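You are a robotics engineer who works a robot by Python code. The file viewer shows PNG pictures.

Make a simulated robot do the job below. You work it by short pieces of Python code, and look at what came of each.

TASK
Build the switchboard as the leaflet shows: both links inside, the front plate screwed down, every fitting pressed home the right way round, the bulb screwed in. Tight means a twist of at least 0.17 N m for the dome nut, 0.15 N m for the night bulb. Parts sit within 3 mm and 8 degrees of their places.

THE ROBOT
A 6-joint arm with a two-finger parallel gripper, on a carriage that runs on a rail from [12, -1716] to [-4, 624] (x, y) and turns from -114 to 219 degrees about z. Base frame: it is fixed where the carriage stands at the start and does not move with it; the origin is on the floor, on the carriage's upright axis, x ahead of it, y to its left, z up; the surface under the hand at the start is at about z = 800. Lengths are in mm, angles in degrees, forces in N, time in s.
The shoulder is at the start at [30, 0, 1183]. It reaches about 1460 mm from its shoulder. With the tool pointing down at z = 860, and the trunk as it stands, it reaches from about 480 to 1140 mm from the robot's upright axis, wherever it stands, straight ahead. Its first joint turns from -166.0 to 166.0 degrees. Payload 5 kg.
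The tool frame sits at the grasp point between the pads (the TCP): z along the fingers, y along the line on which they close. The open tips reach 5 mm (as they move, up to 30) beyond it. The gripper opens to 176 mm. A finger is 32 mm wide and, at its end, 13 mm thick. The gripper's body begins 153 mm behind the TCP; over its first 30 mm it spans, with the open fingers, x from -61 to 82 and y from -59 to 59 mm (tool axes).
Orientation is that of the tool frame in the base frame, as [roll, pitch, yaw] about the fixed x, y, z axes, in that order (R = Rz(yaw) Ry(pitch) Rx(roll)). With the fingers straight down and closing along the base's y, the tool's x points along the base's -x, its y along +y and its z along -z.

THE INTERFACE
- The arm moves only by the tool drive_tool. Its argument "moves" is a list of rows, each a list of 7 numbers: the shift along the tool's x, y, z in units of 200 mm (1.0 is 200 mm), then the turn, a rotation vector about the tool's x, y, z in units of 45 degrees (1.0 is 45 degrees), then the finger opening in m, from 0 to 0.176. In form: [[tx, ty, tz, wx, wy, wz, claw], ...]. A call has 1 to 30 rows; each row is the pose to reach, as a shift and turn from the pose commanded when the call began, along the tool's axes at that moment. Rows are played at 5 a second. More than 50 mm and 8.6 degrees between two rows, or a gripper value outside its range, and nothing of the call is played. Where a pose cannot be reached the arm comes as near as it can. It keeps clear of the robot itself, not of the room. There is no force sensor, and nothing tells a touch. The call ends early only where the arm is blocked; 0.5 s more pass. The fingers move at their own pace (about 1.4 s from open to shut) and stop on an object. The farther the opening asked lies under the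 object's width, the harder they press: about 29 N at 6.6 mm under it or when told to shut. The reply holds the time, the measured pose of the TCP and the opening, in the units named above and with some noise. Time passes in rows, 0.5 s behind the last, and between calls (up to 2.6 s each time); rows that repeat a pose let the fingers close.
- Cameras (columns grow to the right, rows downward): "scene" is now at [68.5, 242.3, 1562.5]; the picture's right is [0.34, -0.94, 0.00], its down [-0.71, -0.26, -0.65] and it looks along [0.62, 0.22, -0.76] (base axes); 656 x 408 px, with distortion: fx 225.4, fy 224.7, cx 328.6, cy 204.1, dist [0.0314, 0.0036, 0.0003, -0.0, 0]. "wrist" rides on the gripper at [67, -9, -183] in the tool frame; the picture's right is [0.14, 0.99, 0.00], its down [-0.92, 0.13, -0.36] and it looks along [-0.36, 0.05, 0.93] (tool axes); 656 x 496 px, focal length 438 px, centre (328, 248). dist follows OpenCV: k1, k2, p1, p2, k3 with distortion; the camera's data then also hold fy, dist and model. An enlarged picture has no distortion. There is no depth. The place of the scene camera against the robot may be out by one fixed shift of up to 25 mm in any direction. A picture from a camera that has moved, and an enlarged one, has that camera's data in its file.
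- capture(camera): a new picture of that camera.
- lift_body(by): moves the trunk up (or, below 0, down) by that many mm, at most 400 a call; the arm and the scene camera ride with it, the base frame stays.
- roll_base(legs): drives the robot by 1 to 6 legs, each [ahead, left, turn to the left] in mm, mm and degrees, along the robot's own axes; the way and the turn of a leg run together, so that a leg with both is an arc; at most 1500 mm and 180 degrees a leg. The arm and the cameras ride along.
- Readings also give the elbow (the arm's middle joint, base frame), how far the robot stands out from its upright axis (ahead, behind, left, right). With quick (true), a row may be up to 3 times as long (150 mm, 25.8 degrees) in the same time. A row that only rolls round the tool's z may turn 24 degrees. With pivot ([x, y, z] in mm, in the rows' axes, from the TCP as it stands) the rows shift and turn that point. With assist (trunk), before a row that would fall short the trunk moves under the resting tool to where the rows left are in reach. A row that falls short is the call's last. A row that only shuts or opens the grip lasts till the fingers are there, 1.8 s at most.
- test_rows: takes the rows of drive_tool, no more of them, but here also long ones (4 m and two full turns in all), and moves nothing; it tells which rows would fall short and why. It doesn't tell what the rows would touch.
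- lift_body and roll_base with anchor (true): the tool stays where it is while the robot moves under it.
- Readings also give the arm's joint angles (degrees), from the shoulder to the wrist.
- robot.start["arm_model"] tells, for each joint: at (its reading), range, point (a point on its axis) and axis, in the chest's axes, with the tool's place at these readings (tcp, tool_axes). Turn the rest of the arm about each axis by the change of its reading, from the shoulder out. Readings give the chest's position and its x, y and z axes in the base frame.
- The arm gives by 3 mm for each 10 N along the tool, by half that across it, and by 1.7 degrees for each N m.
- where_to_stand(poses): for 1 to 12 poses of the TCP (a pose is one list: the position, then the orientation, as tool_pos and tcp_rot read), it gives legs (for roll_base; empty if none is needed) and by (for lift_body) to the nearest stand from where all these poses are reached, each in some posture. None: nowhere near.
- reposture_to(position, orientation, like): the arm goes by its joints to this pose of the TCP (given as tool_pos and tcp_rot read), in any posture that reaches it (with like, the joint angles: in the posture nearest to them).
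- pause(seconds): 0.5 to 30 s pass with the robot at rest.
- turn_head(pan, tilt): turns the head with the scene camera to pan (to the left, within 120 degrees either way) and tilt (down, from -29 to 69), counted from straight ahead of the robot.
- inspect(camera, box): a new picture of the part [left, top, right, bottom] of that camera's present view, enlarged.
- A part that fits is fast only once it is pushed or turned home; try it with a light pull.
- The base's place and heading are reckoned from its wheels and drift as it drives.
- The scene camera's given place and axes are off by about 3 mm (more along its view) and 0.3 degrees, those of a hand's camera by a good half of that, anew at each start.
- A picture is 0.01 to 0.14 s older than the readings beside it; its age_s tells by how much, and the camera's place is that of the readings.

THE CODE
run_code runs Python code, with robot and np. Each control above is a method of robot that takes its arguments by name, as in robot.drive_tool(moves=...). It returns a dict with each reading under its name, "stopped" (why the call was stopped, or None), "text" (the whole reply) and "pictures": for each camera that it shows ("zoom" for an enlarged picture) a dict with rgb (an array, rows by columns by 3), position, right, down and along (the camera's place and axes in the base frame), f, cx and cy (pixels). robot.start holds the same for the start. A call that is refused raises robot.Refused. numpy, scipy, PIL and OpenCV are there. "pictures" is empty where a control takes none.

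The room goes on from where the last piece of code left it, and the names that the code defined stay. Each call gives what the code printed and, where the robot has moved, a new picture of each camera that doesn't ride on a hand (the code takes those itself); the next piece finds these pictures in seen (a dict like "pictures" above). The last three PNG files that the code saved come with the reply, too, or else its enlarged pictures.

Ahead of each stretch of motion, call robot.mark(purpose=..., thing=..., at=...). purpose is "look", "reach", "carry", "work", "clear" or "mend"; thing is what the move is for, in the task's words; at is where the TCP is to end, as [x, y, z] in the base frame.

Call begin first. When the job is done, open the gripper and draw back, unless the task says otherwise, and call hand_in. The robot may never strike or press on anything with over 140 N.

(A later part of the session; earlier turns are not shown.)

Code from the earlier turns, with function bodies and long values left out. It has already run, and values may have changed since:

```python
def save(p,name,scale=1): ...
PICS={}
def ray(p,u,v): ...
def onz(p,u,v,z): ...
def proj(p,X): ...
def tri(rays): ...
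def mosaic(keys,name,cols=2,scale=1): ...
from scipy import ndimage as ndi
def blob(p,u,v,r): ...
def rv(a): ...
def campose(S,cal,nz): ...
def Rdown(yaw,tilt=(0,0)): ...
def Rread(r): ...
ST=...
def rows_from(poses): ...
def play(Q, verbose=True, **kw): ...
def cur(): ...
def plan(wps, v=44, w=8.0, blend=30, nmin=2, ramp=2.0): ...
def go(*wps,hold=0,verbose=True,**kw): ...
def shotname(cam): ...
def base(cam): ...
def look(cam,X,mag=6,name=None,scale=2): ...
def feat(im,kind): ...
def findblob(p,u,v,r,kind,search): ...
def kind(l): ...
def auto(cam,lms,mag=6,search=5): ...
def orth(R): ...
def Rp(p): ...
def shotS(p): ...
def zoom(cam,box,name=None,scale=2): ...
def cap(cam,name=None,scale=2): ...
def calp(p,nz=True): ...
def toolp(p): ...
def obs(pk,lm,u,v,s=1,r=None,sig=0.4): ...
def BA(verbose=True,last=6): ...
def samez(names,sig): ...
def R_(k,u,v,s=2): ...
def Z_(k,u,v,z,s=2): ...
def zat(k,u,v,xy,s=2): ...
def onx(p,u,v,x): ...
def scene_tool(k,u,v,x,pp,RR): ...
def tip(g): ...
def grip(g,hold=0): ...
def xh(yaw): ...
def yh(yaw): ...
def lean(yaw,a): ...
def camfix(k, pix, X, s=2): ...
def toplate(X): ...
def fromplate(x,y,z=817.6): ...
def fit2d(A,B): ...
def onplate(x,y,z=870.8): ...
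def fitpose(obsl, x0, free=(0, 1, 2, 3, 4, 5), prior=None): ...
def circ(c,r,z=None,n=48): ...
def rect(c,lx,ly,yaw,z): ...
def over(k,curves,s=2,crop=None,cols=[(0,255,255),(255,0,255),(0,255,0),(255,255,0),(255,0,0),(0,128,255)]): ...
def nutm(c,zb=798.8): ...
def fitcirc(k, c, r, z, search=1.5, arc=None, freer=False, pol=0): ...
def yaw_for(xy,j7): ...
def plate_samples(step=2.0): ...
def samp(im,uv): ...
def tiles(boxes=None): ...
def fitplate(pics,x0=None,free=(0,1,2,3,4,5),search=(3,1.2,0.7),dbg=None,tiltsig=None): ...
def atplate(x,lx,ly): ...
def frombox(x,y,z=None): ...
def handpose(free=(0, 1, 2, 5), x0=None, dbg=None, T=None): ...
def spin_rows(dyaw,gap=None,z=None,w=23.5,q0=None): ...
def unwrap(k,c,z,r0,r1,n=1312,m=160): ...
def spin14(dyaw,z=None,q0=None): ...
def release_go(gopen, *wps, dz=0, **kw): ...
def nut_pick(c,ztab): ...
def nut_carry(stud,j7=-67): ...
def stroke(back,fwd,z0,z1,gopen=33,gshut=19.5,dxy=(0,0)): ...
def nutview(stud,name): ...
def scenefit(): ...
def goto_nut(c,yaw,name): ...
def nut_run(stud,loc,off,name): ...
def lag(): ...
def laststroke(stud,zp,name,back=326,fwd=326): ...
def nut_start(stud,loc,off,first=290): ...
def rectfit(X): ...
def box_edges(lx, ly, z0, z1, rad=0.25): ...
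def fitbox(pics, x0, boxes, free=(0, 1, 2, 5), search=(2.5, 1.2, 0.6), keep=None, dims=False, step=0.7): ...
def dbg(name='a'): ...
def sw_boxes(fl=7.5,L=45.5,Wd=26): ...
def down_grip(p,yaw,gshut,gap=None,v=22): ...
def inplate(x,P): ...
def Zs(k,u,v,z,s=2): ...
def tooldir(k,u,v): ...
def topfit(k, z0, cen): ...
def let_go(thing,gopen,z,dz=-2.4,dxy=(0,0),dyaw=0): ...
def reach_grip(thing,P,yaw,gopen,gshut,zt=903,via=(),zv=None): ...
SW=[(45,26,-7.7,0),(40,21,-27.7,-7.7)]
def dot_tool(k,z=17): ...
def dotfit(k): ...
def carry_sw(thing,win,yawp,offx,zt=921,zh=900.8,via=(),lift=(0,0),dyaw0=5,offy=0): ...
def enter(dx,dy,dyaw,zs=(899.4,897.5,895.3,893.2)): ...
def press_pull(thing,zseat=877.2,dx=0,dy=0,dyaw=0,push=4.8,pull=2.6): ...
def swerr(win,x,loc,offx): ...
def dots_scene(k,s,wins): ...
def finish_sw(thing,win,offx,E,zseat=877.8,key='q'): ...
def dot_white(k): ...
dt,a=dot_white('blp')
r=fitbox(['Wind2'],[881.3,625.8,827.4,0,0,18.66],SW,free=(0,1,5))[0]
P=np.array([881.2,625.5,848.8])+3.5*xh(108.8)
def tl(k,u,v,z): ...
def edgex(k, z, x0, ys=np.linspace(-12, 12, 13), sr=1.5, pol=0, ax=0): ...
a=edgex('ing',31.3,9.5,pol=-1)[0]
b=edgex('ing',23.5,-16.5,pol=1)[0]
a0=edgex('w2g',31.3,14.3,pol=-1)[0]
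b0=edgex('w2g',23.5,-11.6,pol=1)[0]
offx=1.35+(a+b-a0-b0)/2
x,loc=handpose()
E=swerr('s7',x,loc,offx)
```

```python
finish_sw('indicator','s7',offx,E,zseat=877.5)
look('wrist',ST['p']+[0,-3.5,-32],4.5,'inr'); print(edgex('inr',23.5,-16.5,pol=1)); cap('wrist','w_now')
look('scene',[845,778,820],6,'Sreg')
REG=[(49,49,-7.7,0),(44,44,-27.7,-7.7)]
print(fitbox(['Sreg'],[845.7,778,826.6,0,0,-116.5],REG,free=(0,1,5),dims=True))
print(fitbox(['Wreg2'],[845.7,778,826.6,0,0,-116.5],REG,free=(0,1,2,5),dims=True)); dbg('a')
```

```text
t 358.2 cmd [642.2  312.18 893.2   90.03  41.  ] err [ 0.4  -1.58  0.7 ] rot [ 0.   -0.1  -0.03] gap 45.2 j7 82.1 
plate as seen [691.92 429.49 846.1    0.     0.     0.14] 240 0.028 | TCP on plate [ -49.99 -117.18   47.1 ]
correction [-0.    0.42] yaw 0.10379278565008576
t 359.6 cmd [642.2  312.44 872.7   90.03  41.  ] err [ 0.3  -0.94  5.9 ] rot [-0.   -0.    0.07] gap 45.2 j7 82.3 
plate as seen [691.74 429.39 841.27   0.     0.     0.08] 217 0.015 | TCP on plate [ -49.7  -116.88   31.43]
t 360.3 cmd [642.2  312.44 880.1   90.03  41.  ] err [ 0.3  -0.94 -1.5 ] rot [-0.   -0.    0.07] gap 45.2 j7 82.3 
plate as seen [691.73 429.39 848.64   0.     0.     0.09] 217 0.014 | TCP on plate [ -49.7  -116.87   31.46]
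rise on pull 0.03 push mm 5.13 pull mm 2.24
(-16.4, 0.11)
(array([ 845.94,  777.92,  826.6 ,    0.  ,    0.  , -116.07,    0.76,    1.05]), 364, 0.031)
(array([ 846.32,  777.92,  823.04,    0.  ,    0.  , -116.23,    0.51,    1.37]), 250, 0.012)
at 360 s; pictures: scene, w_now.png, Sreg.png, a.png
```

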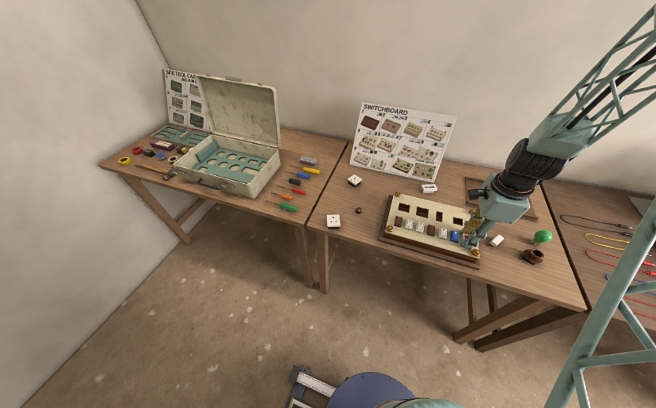

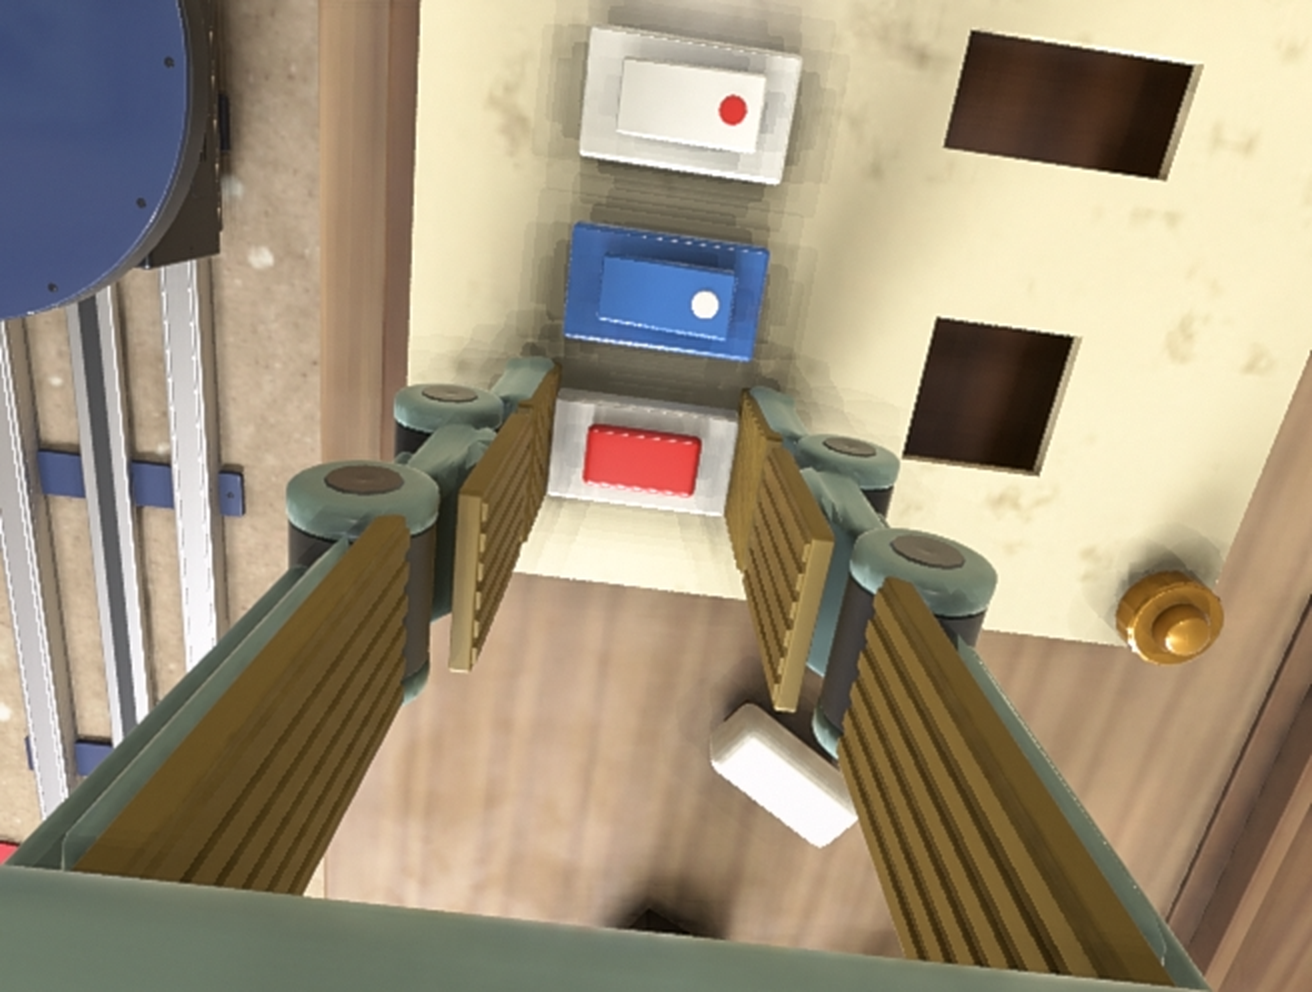

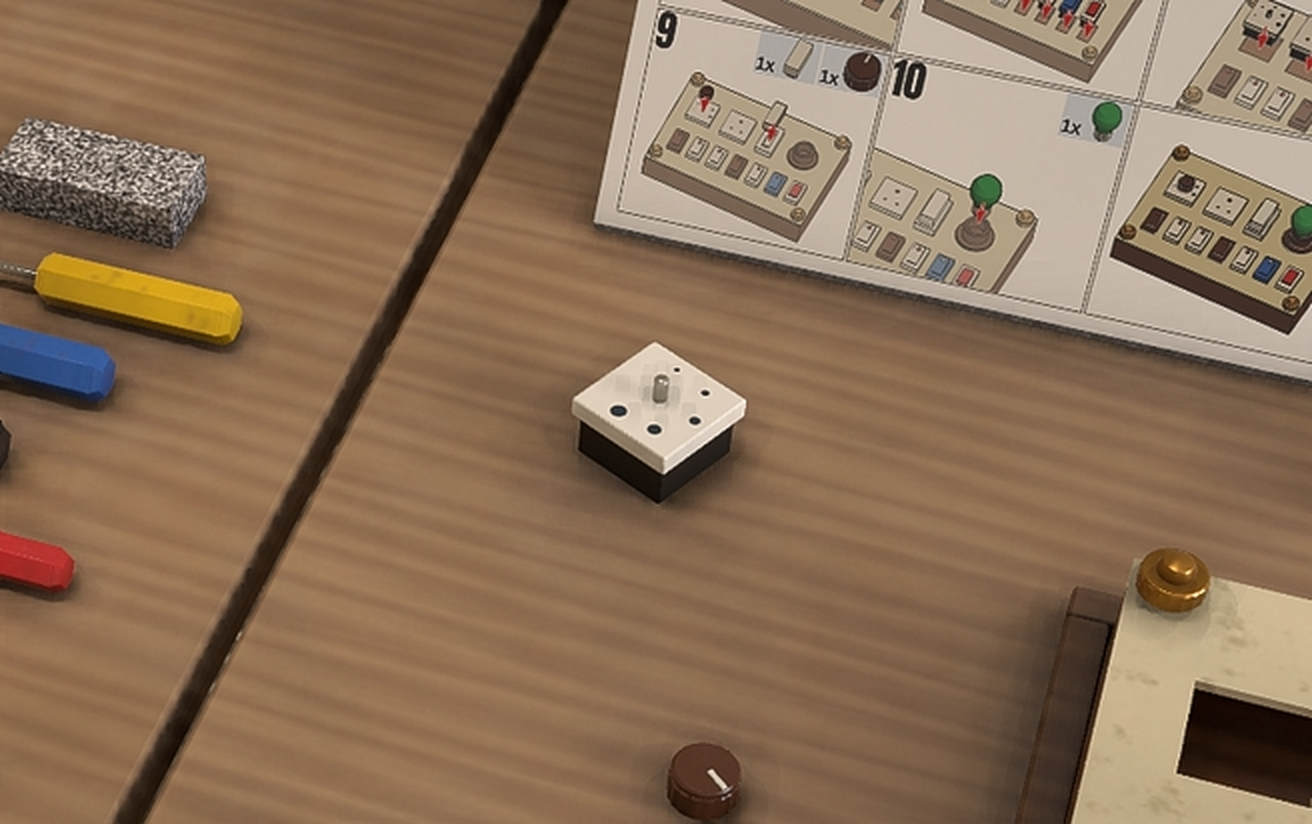

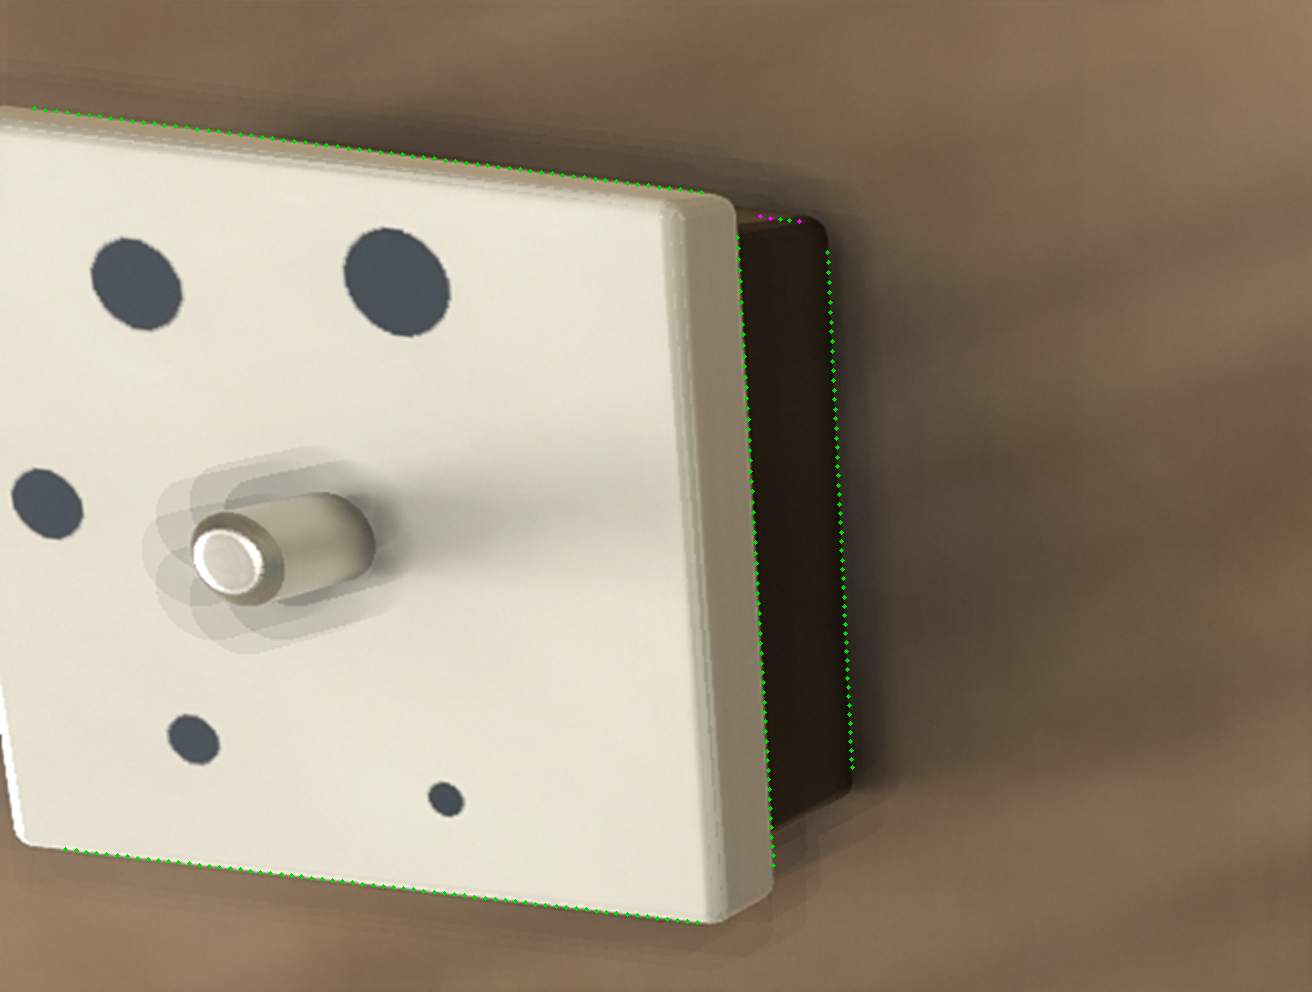

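```python
look('wrist',[715,190,815],5,'Wfuse')
let_go('indicator',54,901,dz=-2.2)
reach_grip('regulator',[845.9,777.9,848.6],63.8,61,45,zt=904)
look('wrist',ST['p']+[0,0,-28],3.3,'rgg');
```

```text
t 361.9 cmd [642.2  312.44 901.    90.03  54.  ] err [-0.6   0.16  1.9 ] rot [-0.1  -0.2   0.07] gap 54.2 j7 82.3 
t 366.7 cmd [845.9 777.9 848.6  63.8  45. ] err [ 0.2  0.  -0.6] rot [-0.27 -0.31  0.  ] gap 48.8 j7 141.5
at 367 s; pictures: scene, Wfuse.png, rgg.png
```

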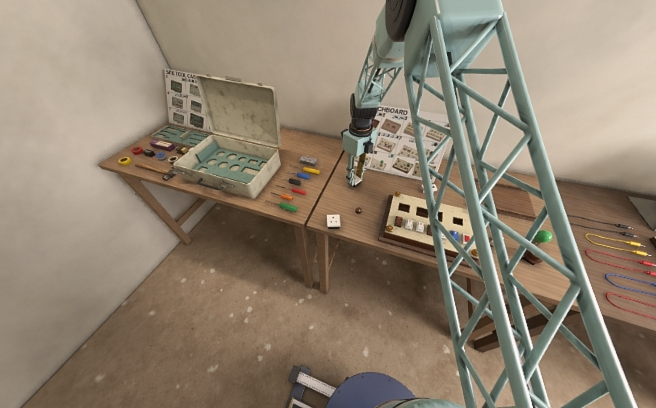

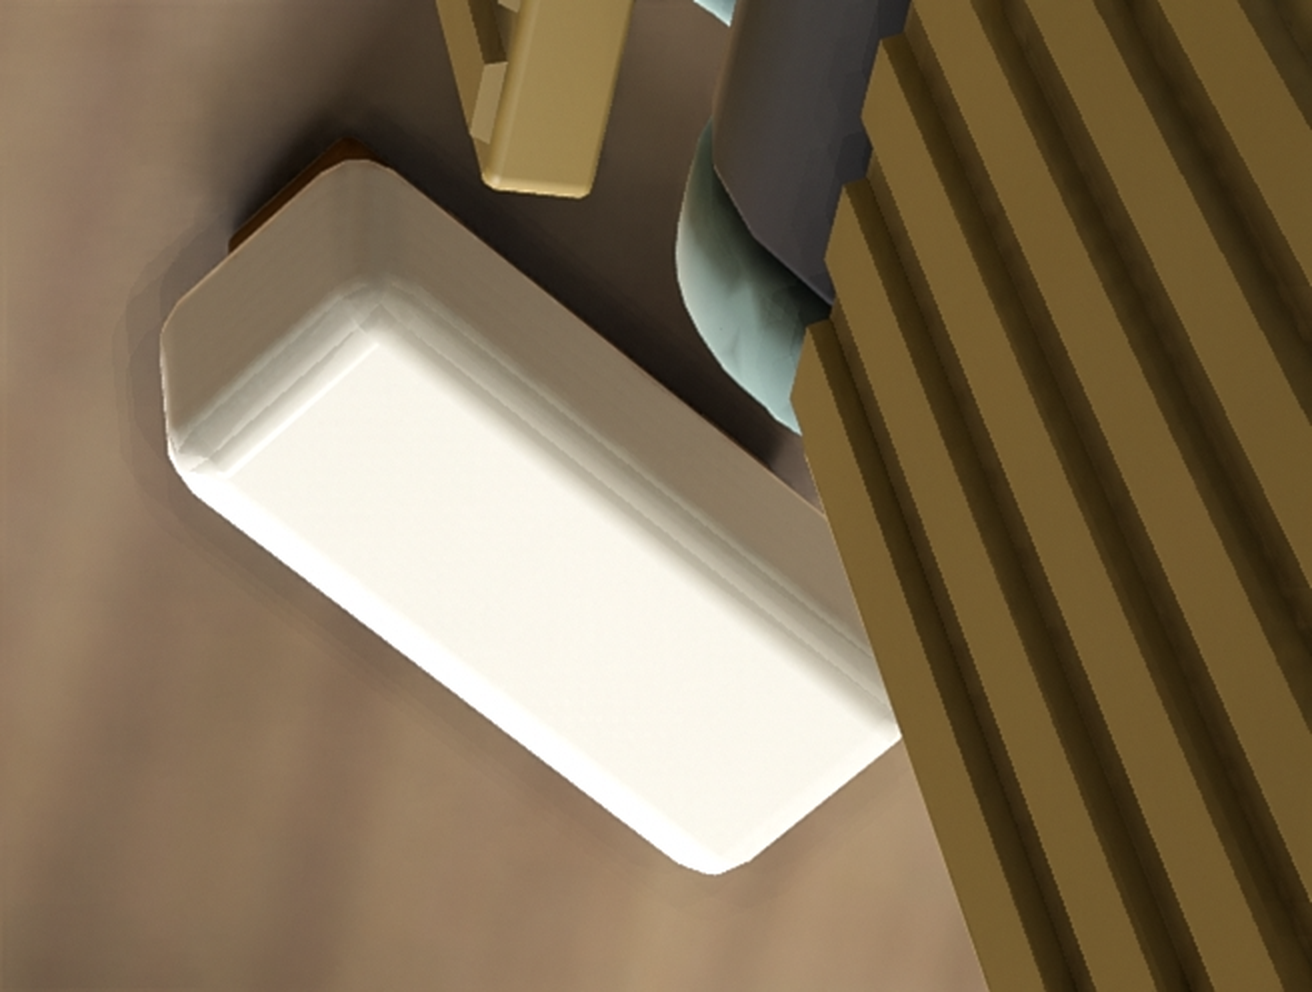

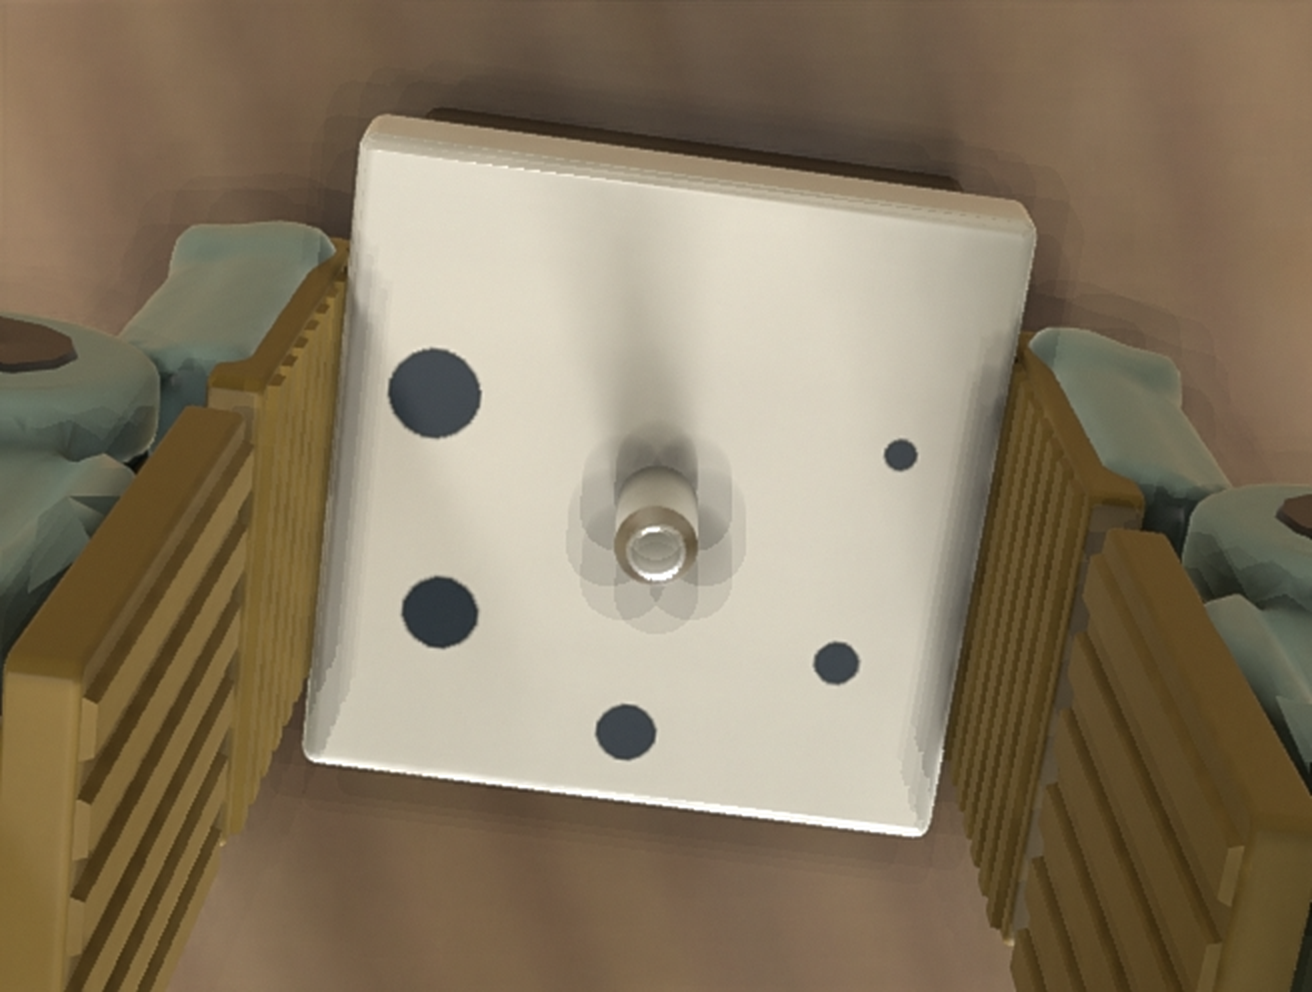

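```python
Y=np.linspace(-18,18,19)
a=edgex('rgg',30.8,24.5,Y,pol=-1); b=edgex('rgg',23.0,-24.5,Y,pol=1); print(a,b)
l=edgex('rgg',23.5,-24.5,np.linspace(17,22,6),pol=1,ax=1); r=edgex('rgg',23.5,24.5,np.linspace(17,22,6),pol=-1,ax=1); print(l,r)
offx=(a[0]+b[0])/2+0.2
BOX=np.array([692.0,429.2,846.4])
carry_sw('regulator','w1',180.1,offx,zt=922,zh=900.8)
x,loc=handpose()
look('wrist',ST['p']+[0,0,-32],3.3,'rgp'); look('scene',frombox(35,108,860),6,'rgps')
E=swerr('w1',x,loc,offx)
```

```text
(25.64, 0.01) (-23.44, 0.11)
(-24.56, -0.26) (24.72, 0.0)
t 370.6 cmd [728.15 537.25 900.8  180.1   45.  ] err [-0.25 -0.85 -0.2 ] rot [-0.   0.2  0.1] gap 48.8 j7 11.3 
plate as seen [692.05 429.43 846.65   0.     0.     0.15] 243 0.039 | TCP on plate [ 36.38 107.73  54.15]
correction [-0.08  0.27] yaw 0.051510966604439545
at 371 s; pictures: scene, rgp.png, rgps.png
```

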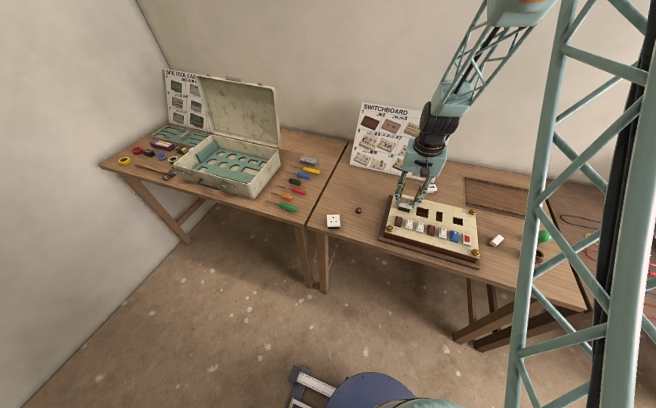

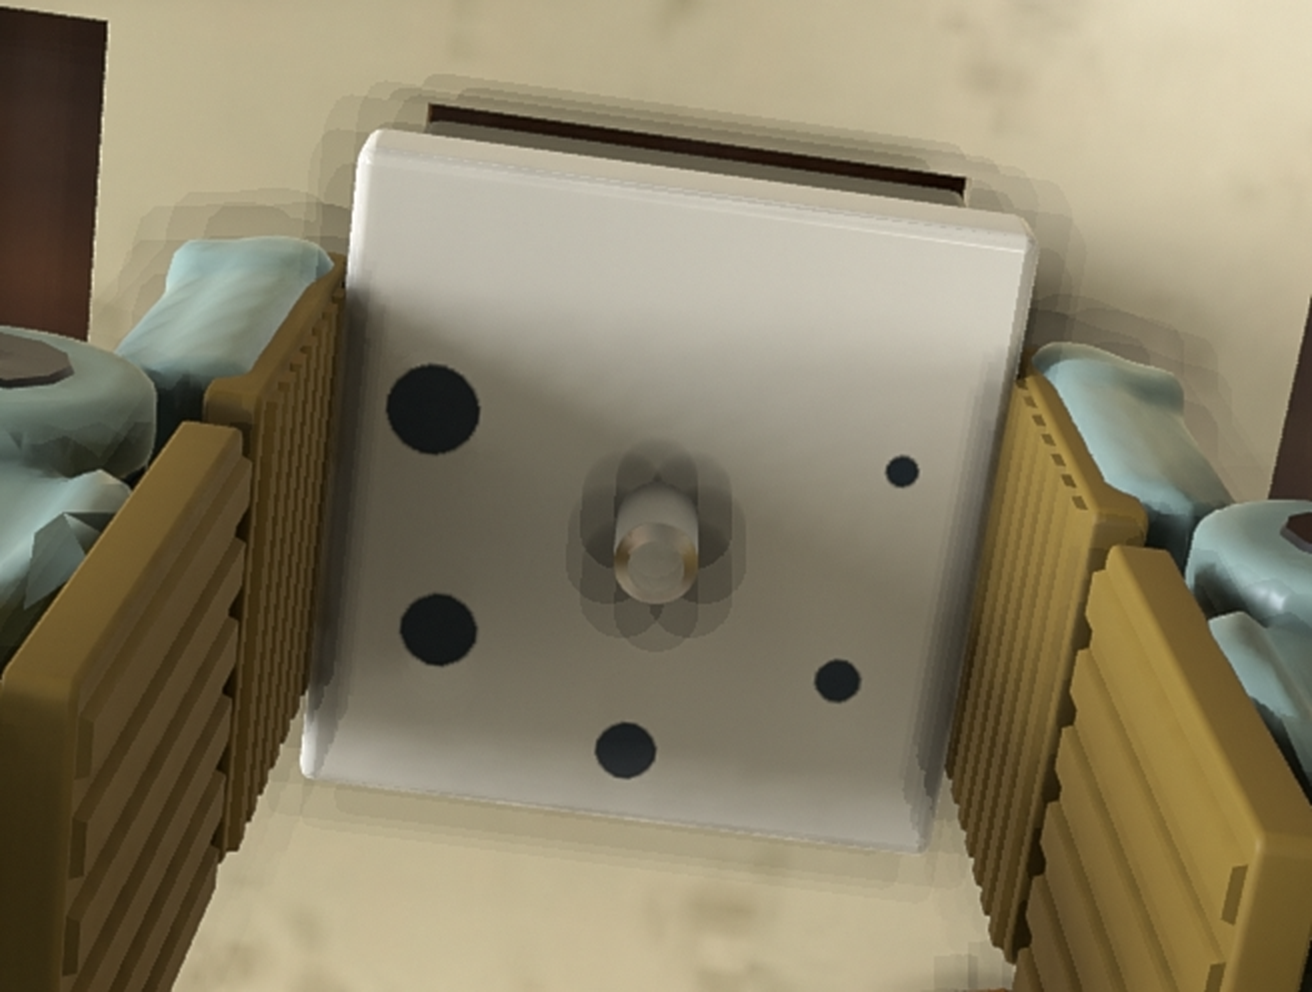

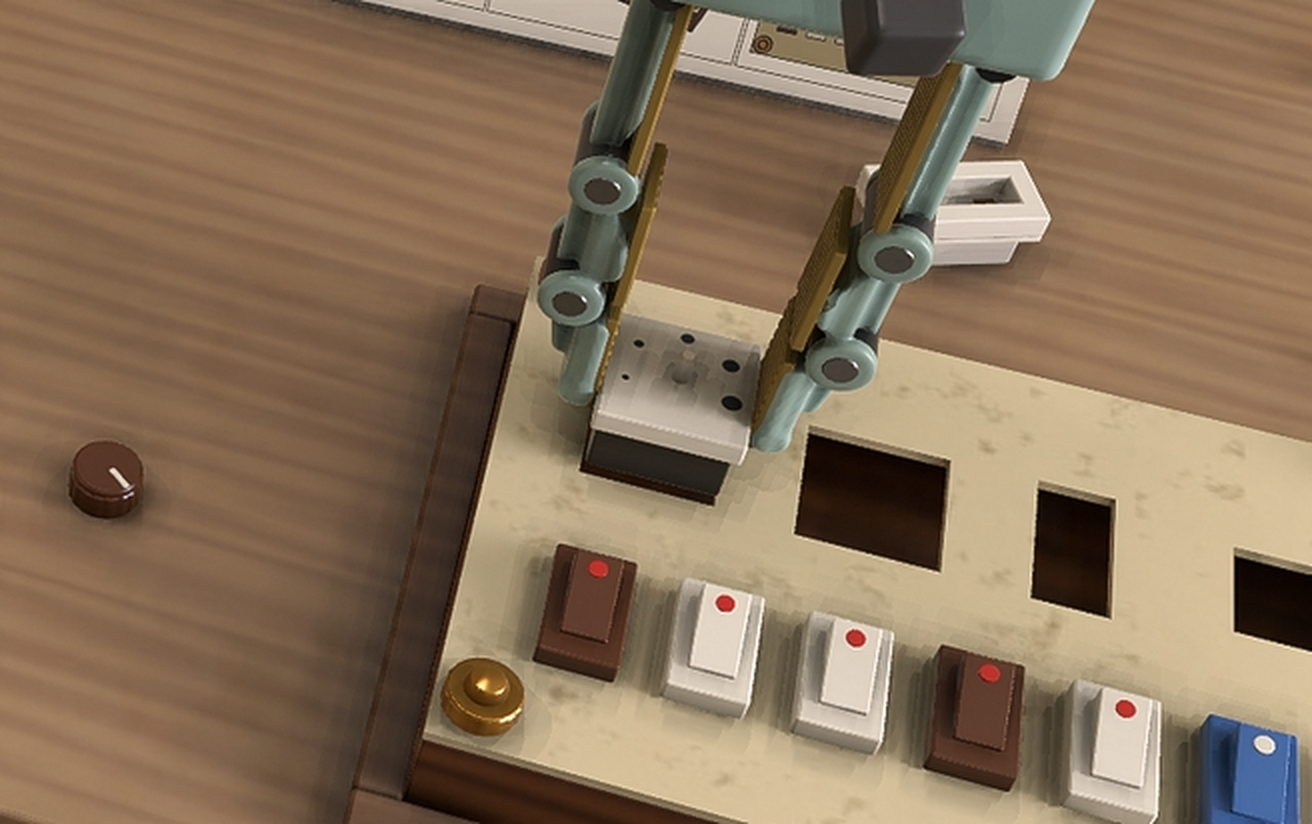

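```python
zb=ST['p'][2]-50.8
for uv in ((429,103),(966,178)): print('win',inplate(x,Zs('rgp',*uv,x[2])))
for uv in ((445,122),(950,191)): print('body edge',inplate(x,Zs('rgp',*uv,zb)))
res=finish_sw('regulator','w1',offx,E,zseat=877.0)
look('wrist',ST['p']+[0,0,-32],3.3,'rgr'); look('scene',frombox(35,108,860),6,'rgps'); print(edgex('rgr',30.8,25.5,Y,pol=-1),edgex('rgp',30.8,25.5,Y,pol=-1))
```

```text
win [12.64 85.66  0.  ]
win [ 12.77 129.86   0.  ]
body edge [13.37 87.32  3.35]
body edge [ 13.38 128.37   3.35]
t 371.7 cmd [728.09 537.44 893.2  180.14  45.  ] err [ 0.71 -1.24  0.5 ] rot [-0.    0.1  -0.04] gap 48.8 j7 11.3 
plate as seen [691.99 429.46 847.33   0.     0.     0.25] 252 0.046 | TCP on plate [ 36.58 107.82  45.87]
correction [-0.28  0.18] yaw 0.11605351552879029
t 373.1 cmd [727.93 537.55 872.2  180.14  45.  ] err [ 1.27 -1.35  5.5 ] rot [ 0.1   0.   -0.04] gap 48.8 j7 11.3 
plate as seen [691.51 429.51 841.06   0.     0.     0.21] 220 0.041 | TCP on plate [ 36.81 107.91  31.14]
t 374.0 cmd [727.93 537.55 879.6  180.14  45.  ] err [-0.13 -0.45  0.3 ] rot [-0.    0.2   0.06] gap 48.8 j7 11.2 
plate as seen [692.25 429.71 847.01   0.     0.     0.29] 221 0.057 | TCP on plate [ 36.22 107.65  32.59]
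rise on pull 1.45 push mm 5.34 pull mm 0.61
(25.6, 0.01) (26.76, 0.52)
at 374 s; pictures: scene, rgr.png, rgps.png
```

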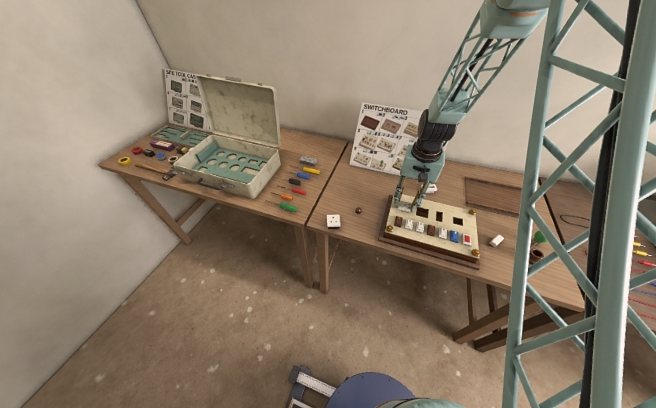

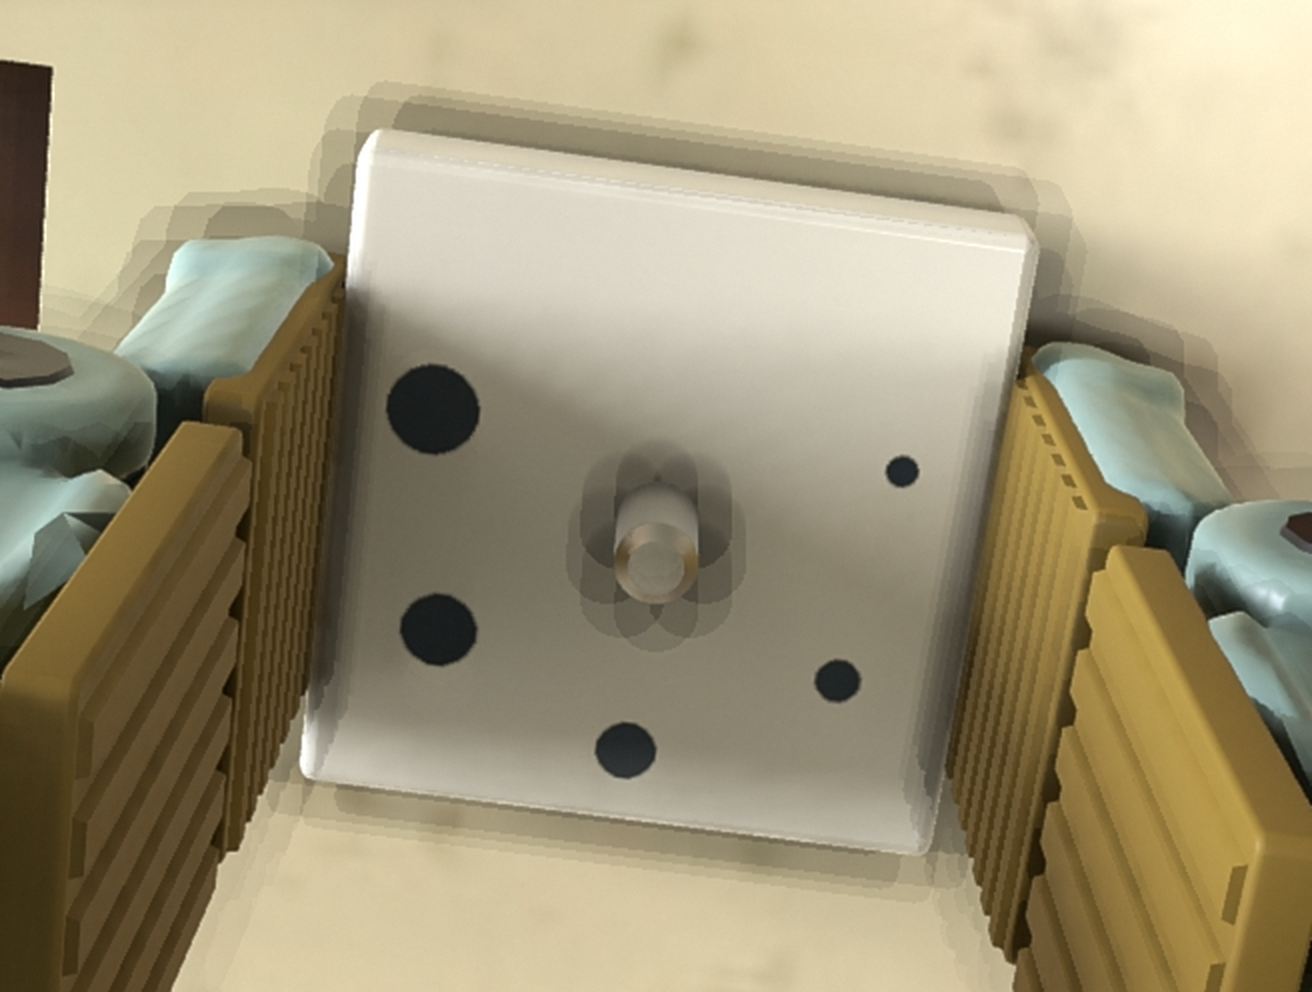

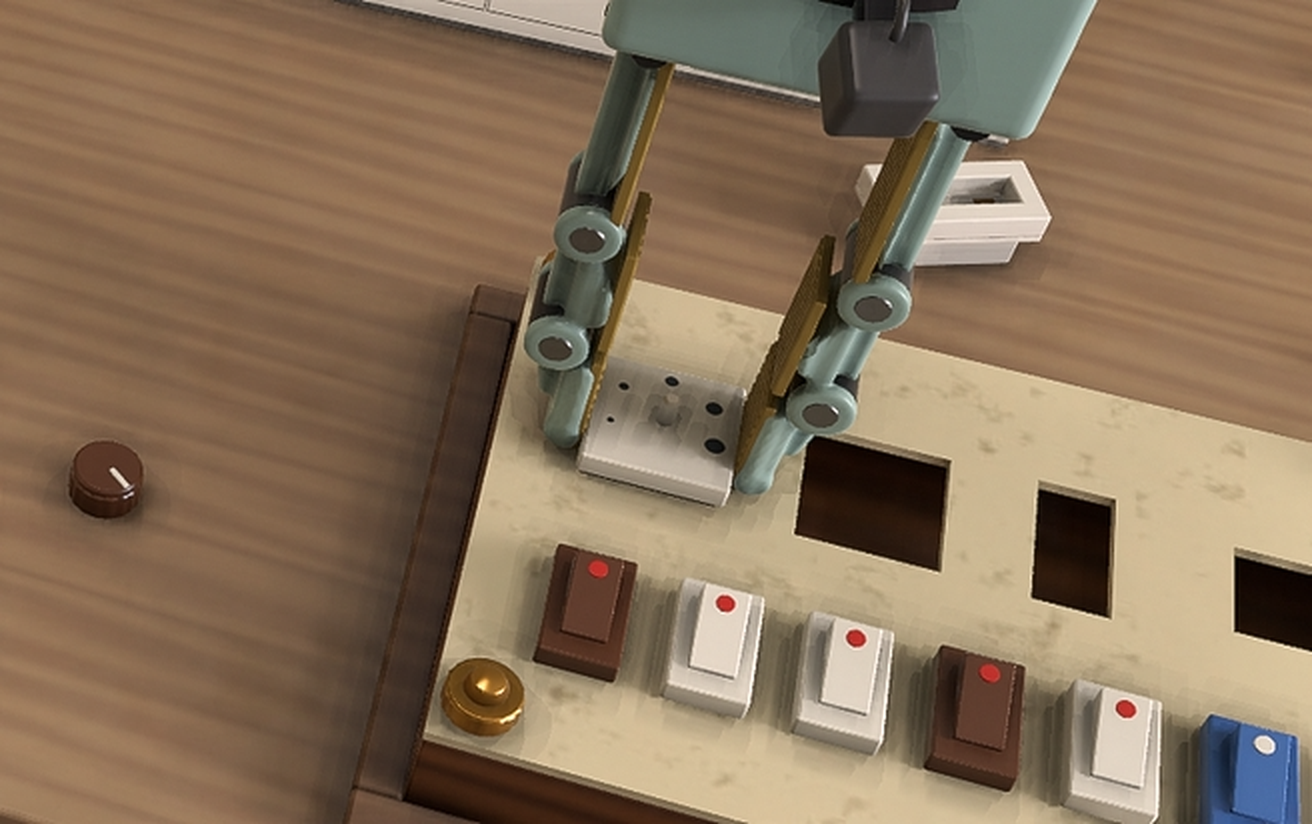

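```python
c=cur(); robot.mark(purpose='work',thing='regulator',at=[float(c[0]),float(c[1]),877.0])
play([[c[0]-0.1,c[1]+0.15,z,180.2,41.5] for z in (877.5,874.5,871.5,869.5,868.0)])
x1,l1=handpose(); look('wrist',ST['p']+[0,0,-32],3.3,'rgr2'); print(edgex('rgr2',23,-23.4,Y,pol=1),edgex('rgr',23,-23.4,Y,pol=1))
```

```text
t 375.1 cmd [727.83 537.7  868.   180.2   41.5 ] err [-0.63 -0.4  10.2 ] rot [ 0.1  0.  -0.1] gap 48.8 j7 11.3 
plate as seen [692.2  429.3  836.9    0.     0.     0.25] 226 0.038 | TCP on plate [ 36.1  108.24  31.1 ]
(-23.42, 0.07) (-23.42, 0.05)
at 375 s; pictures: scene, rgr2.png
```

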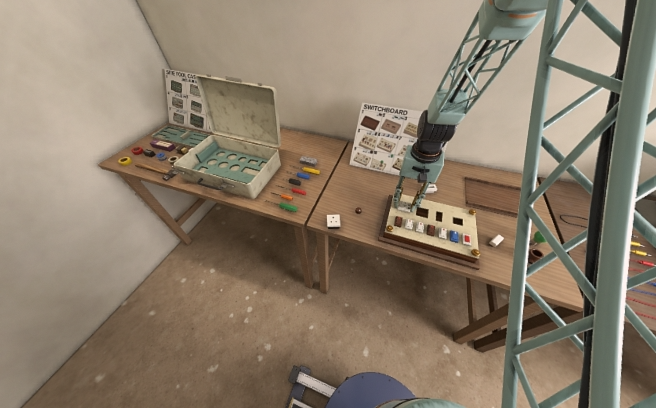

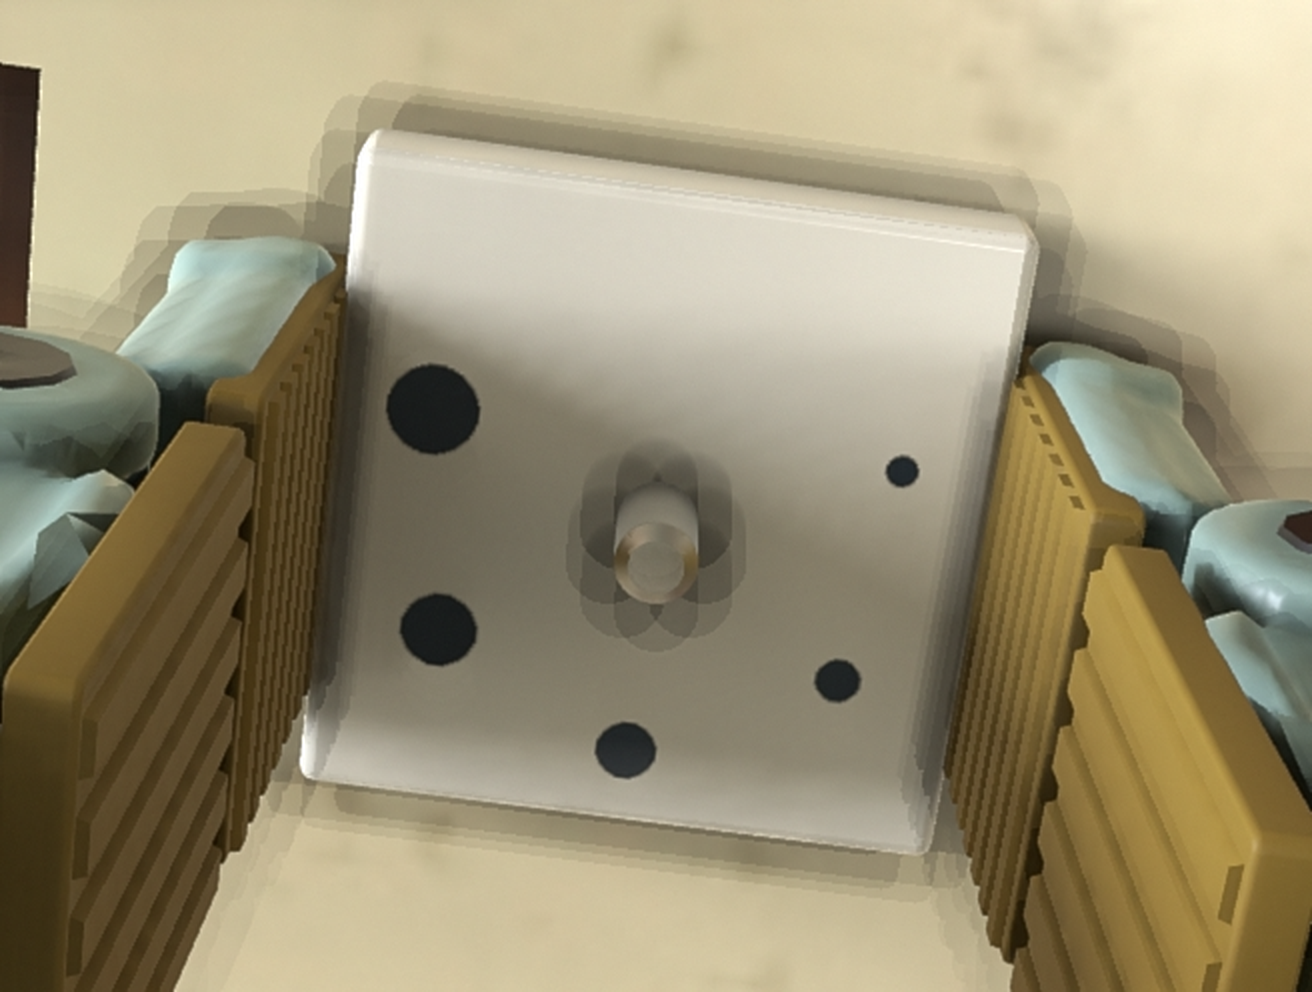

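```python
c=cur()
play([[c[0],c[1],z,180.2,41.5] for z in (873,877.5,880.2)])
x2,l2=handpose(); look('scene',frombox(35,108,860),6,'rgps');
```

```text
t 376.1 cmd [727.83 537.7  880.2  180.2   41.5 ] err [0.57 0.3  0.3 ] rot [ 0.1  0.1 -0.1] gap 48.8 j7 11.2 
plate as seen [692.24 429.2  847.27   0.     0.     0.31] 224 0.055 | TCP on plate [ 36.18 108.31  32.93]
at 376 s; pictures: scene, rgps.png
```

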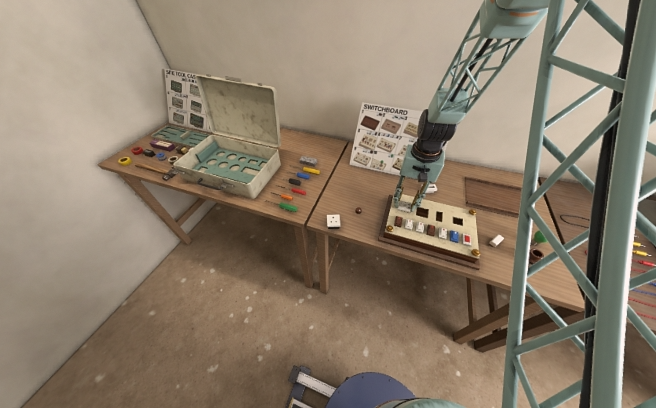

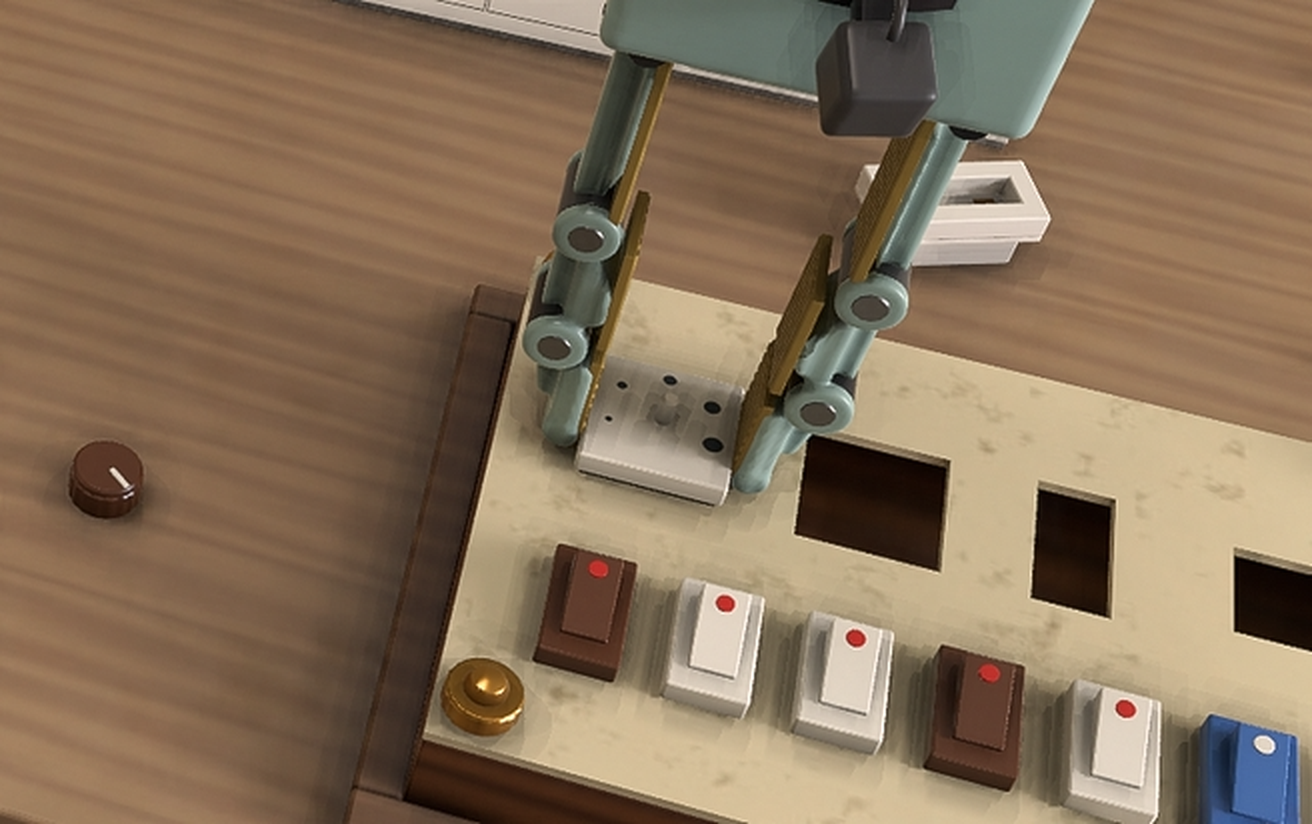

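```python
s=scenefit()[0]; look('scene',frombox(-50,0),5,'Ssw'); dots_scene('Ssw',s,['s1','s2','s3','s4','s5','s6'])
c=cur(); robot.mark(purpose='mend',thing='regulator',at=[float(c[0]),float(c[1]),879.5])
play([[c[0],c[1],879.6,180.2,53],[c[0],c[1],879.6,180.2,53],[c[0],c[1],879.6,180.2,44.5]])
x,loc=handpose(); look('wrist',ST['p']+[0,0,-32],3.3,'rgr3'); look('scene',frombox(35,108,860),6,'rgps'); print(edgex('rgr3',23,-23.4,Y,pol=1))
```

```text
s1 [-41.   120.08  16.44]
s2 [-41.    80.05  16.18]
s3 [-41.    40.01  16.17]
s4 [-41.    -0.04  16.52]
s5 [-41.  -40.1  16.7]
s6 [-41.   -79.79  18.79]
t 377.2 cmd [727.83 537.7  879.6  180.2   44.5 ] err [0.87 0.   1.  ] rot [ 0.1  0.1 -0.1] gap 48.8 j7 11.2 
plate as seen [691.89 429.49 846.56   0.     0.     0.3 ] 222 0.049 | TCP on plate [ 36.5  108.02  33.04]
(-22.26, -0.03)
at 377 s; pictures: scene, Ssw.png, rgr3.png, rgps.png
```

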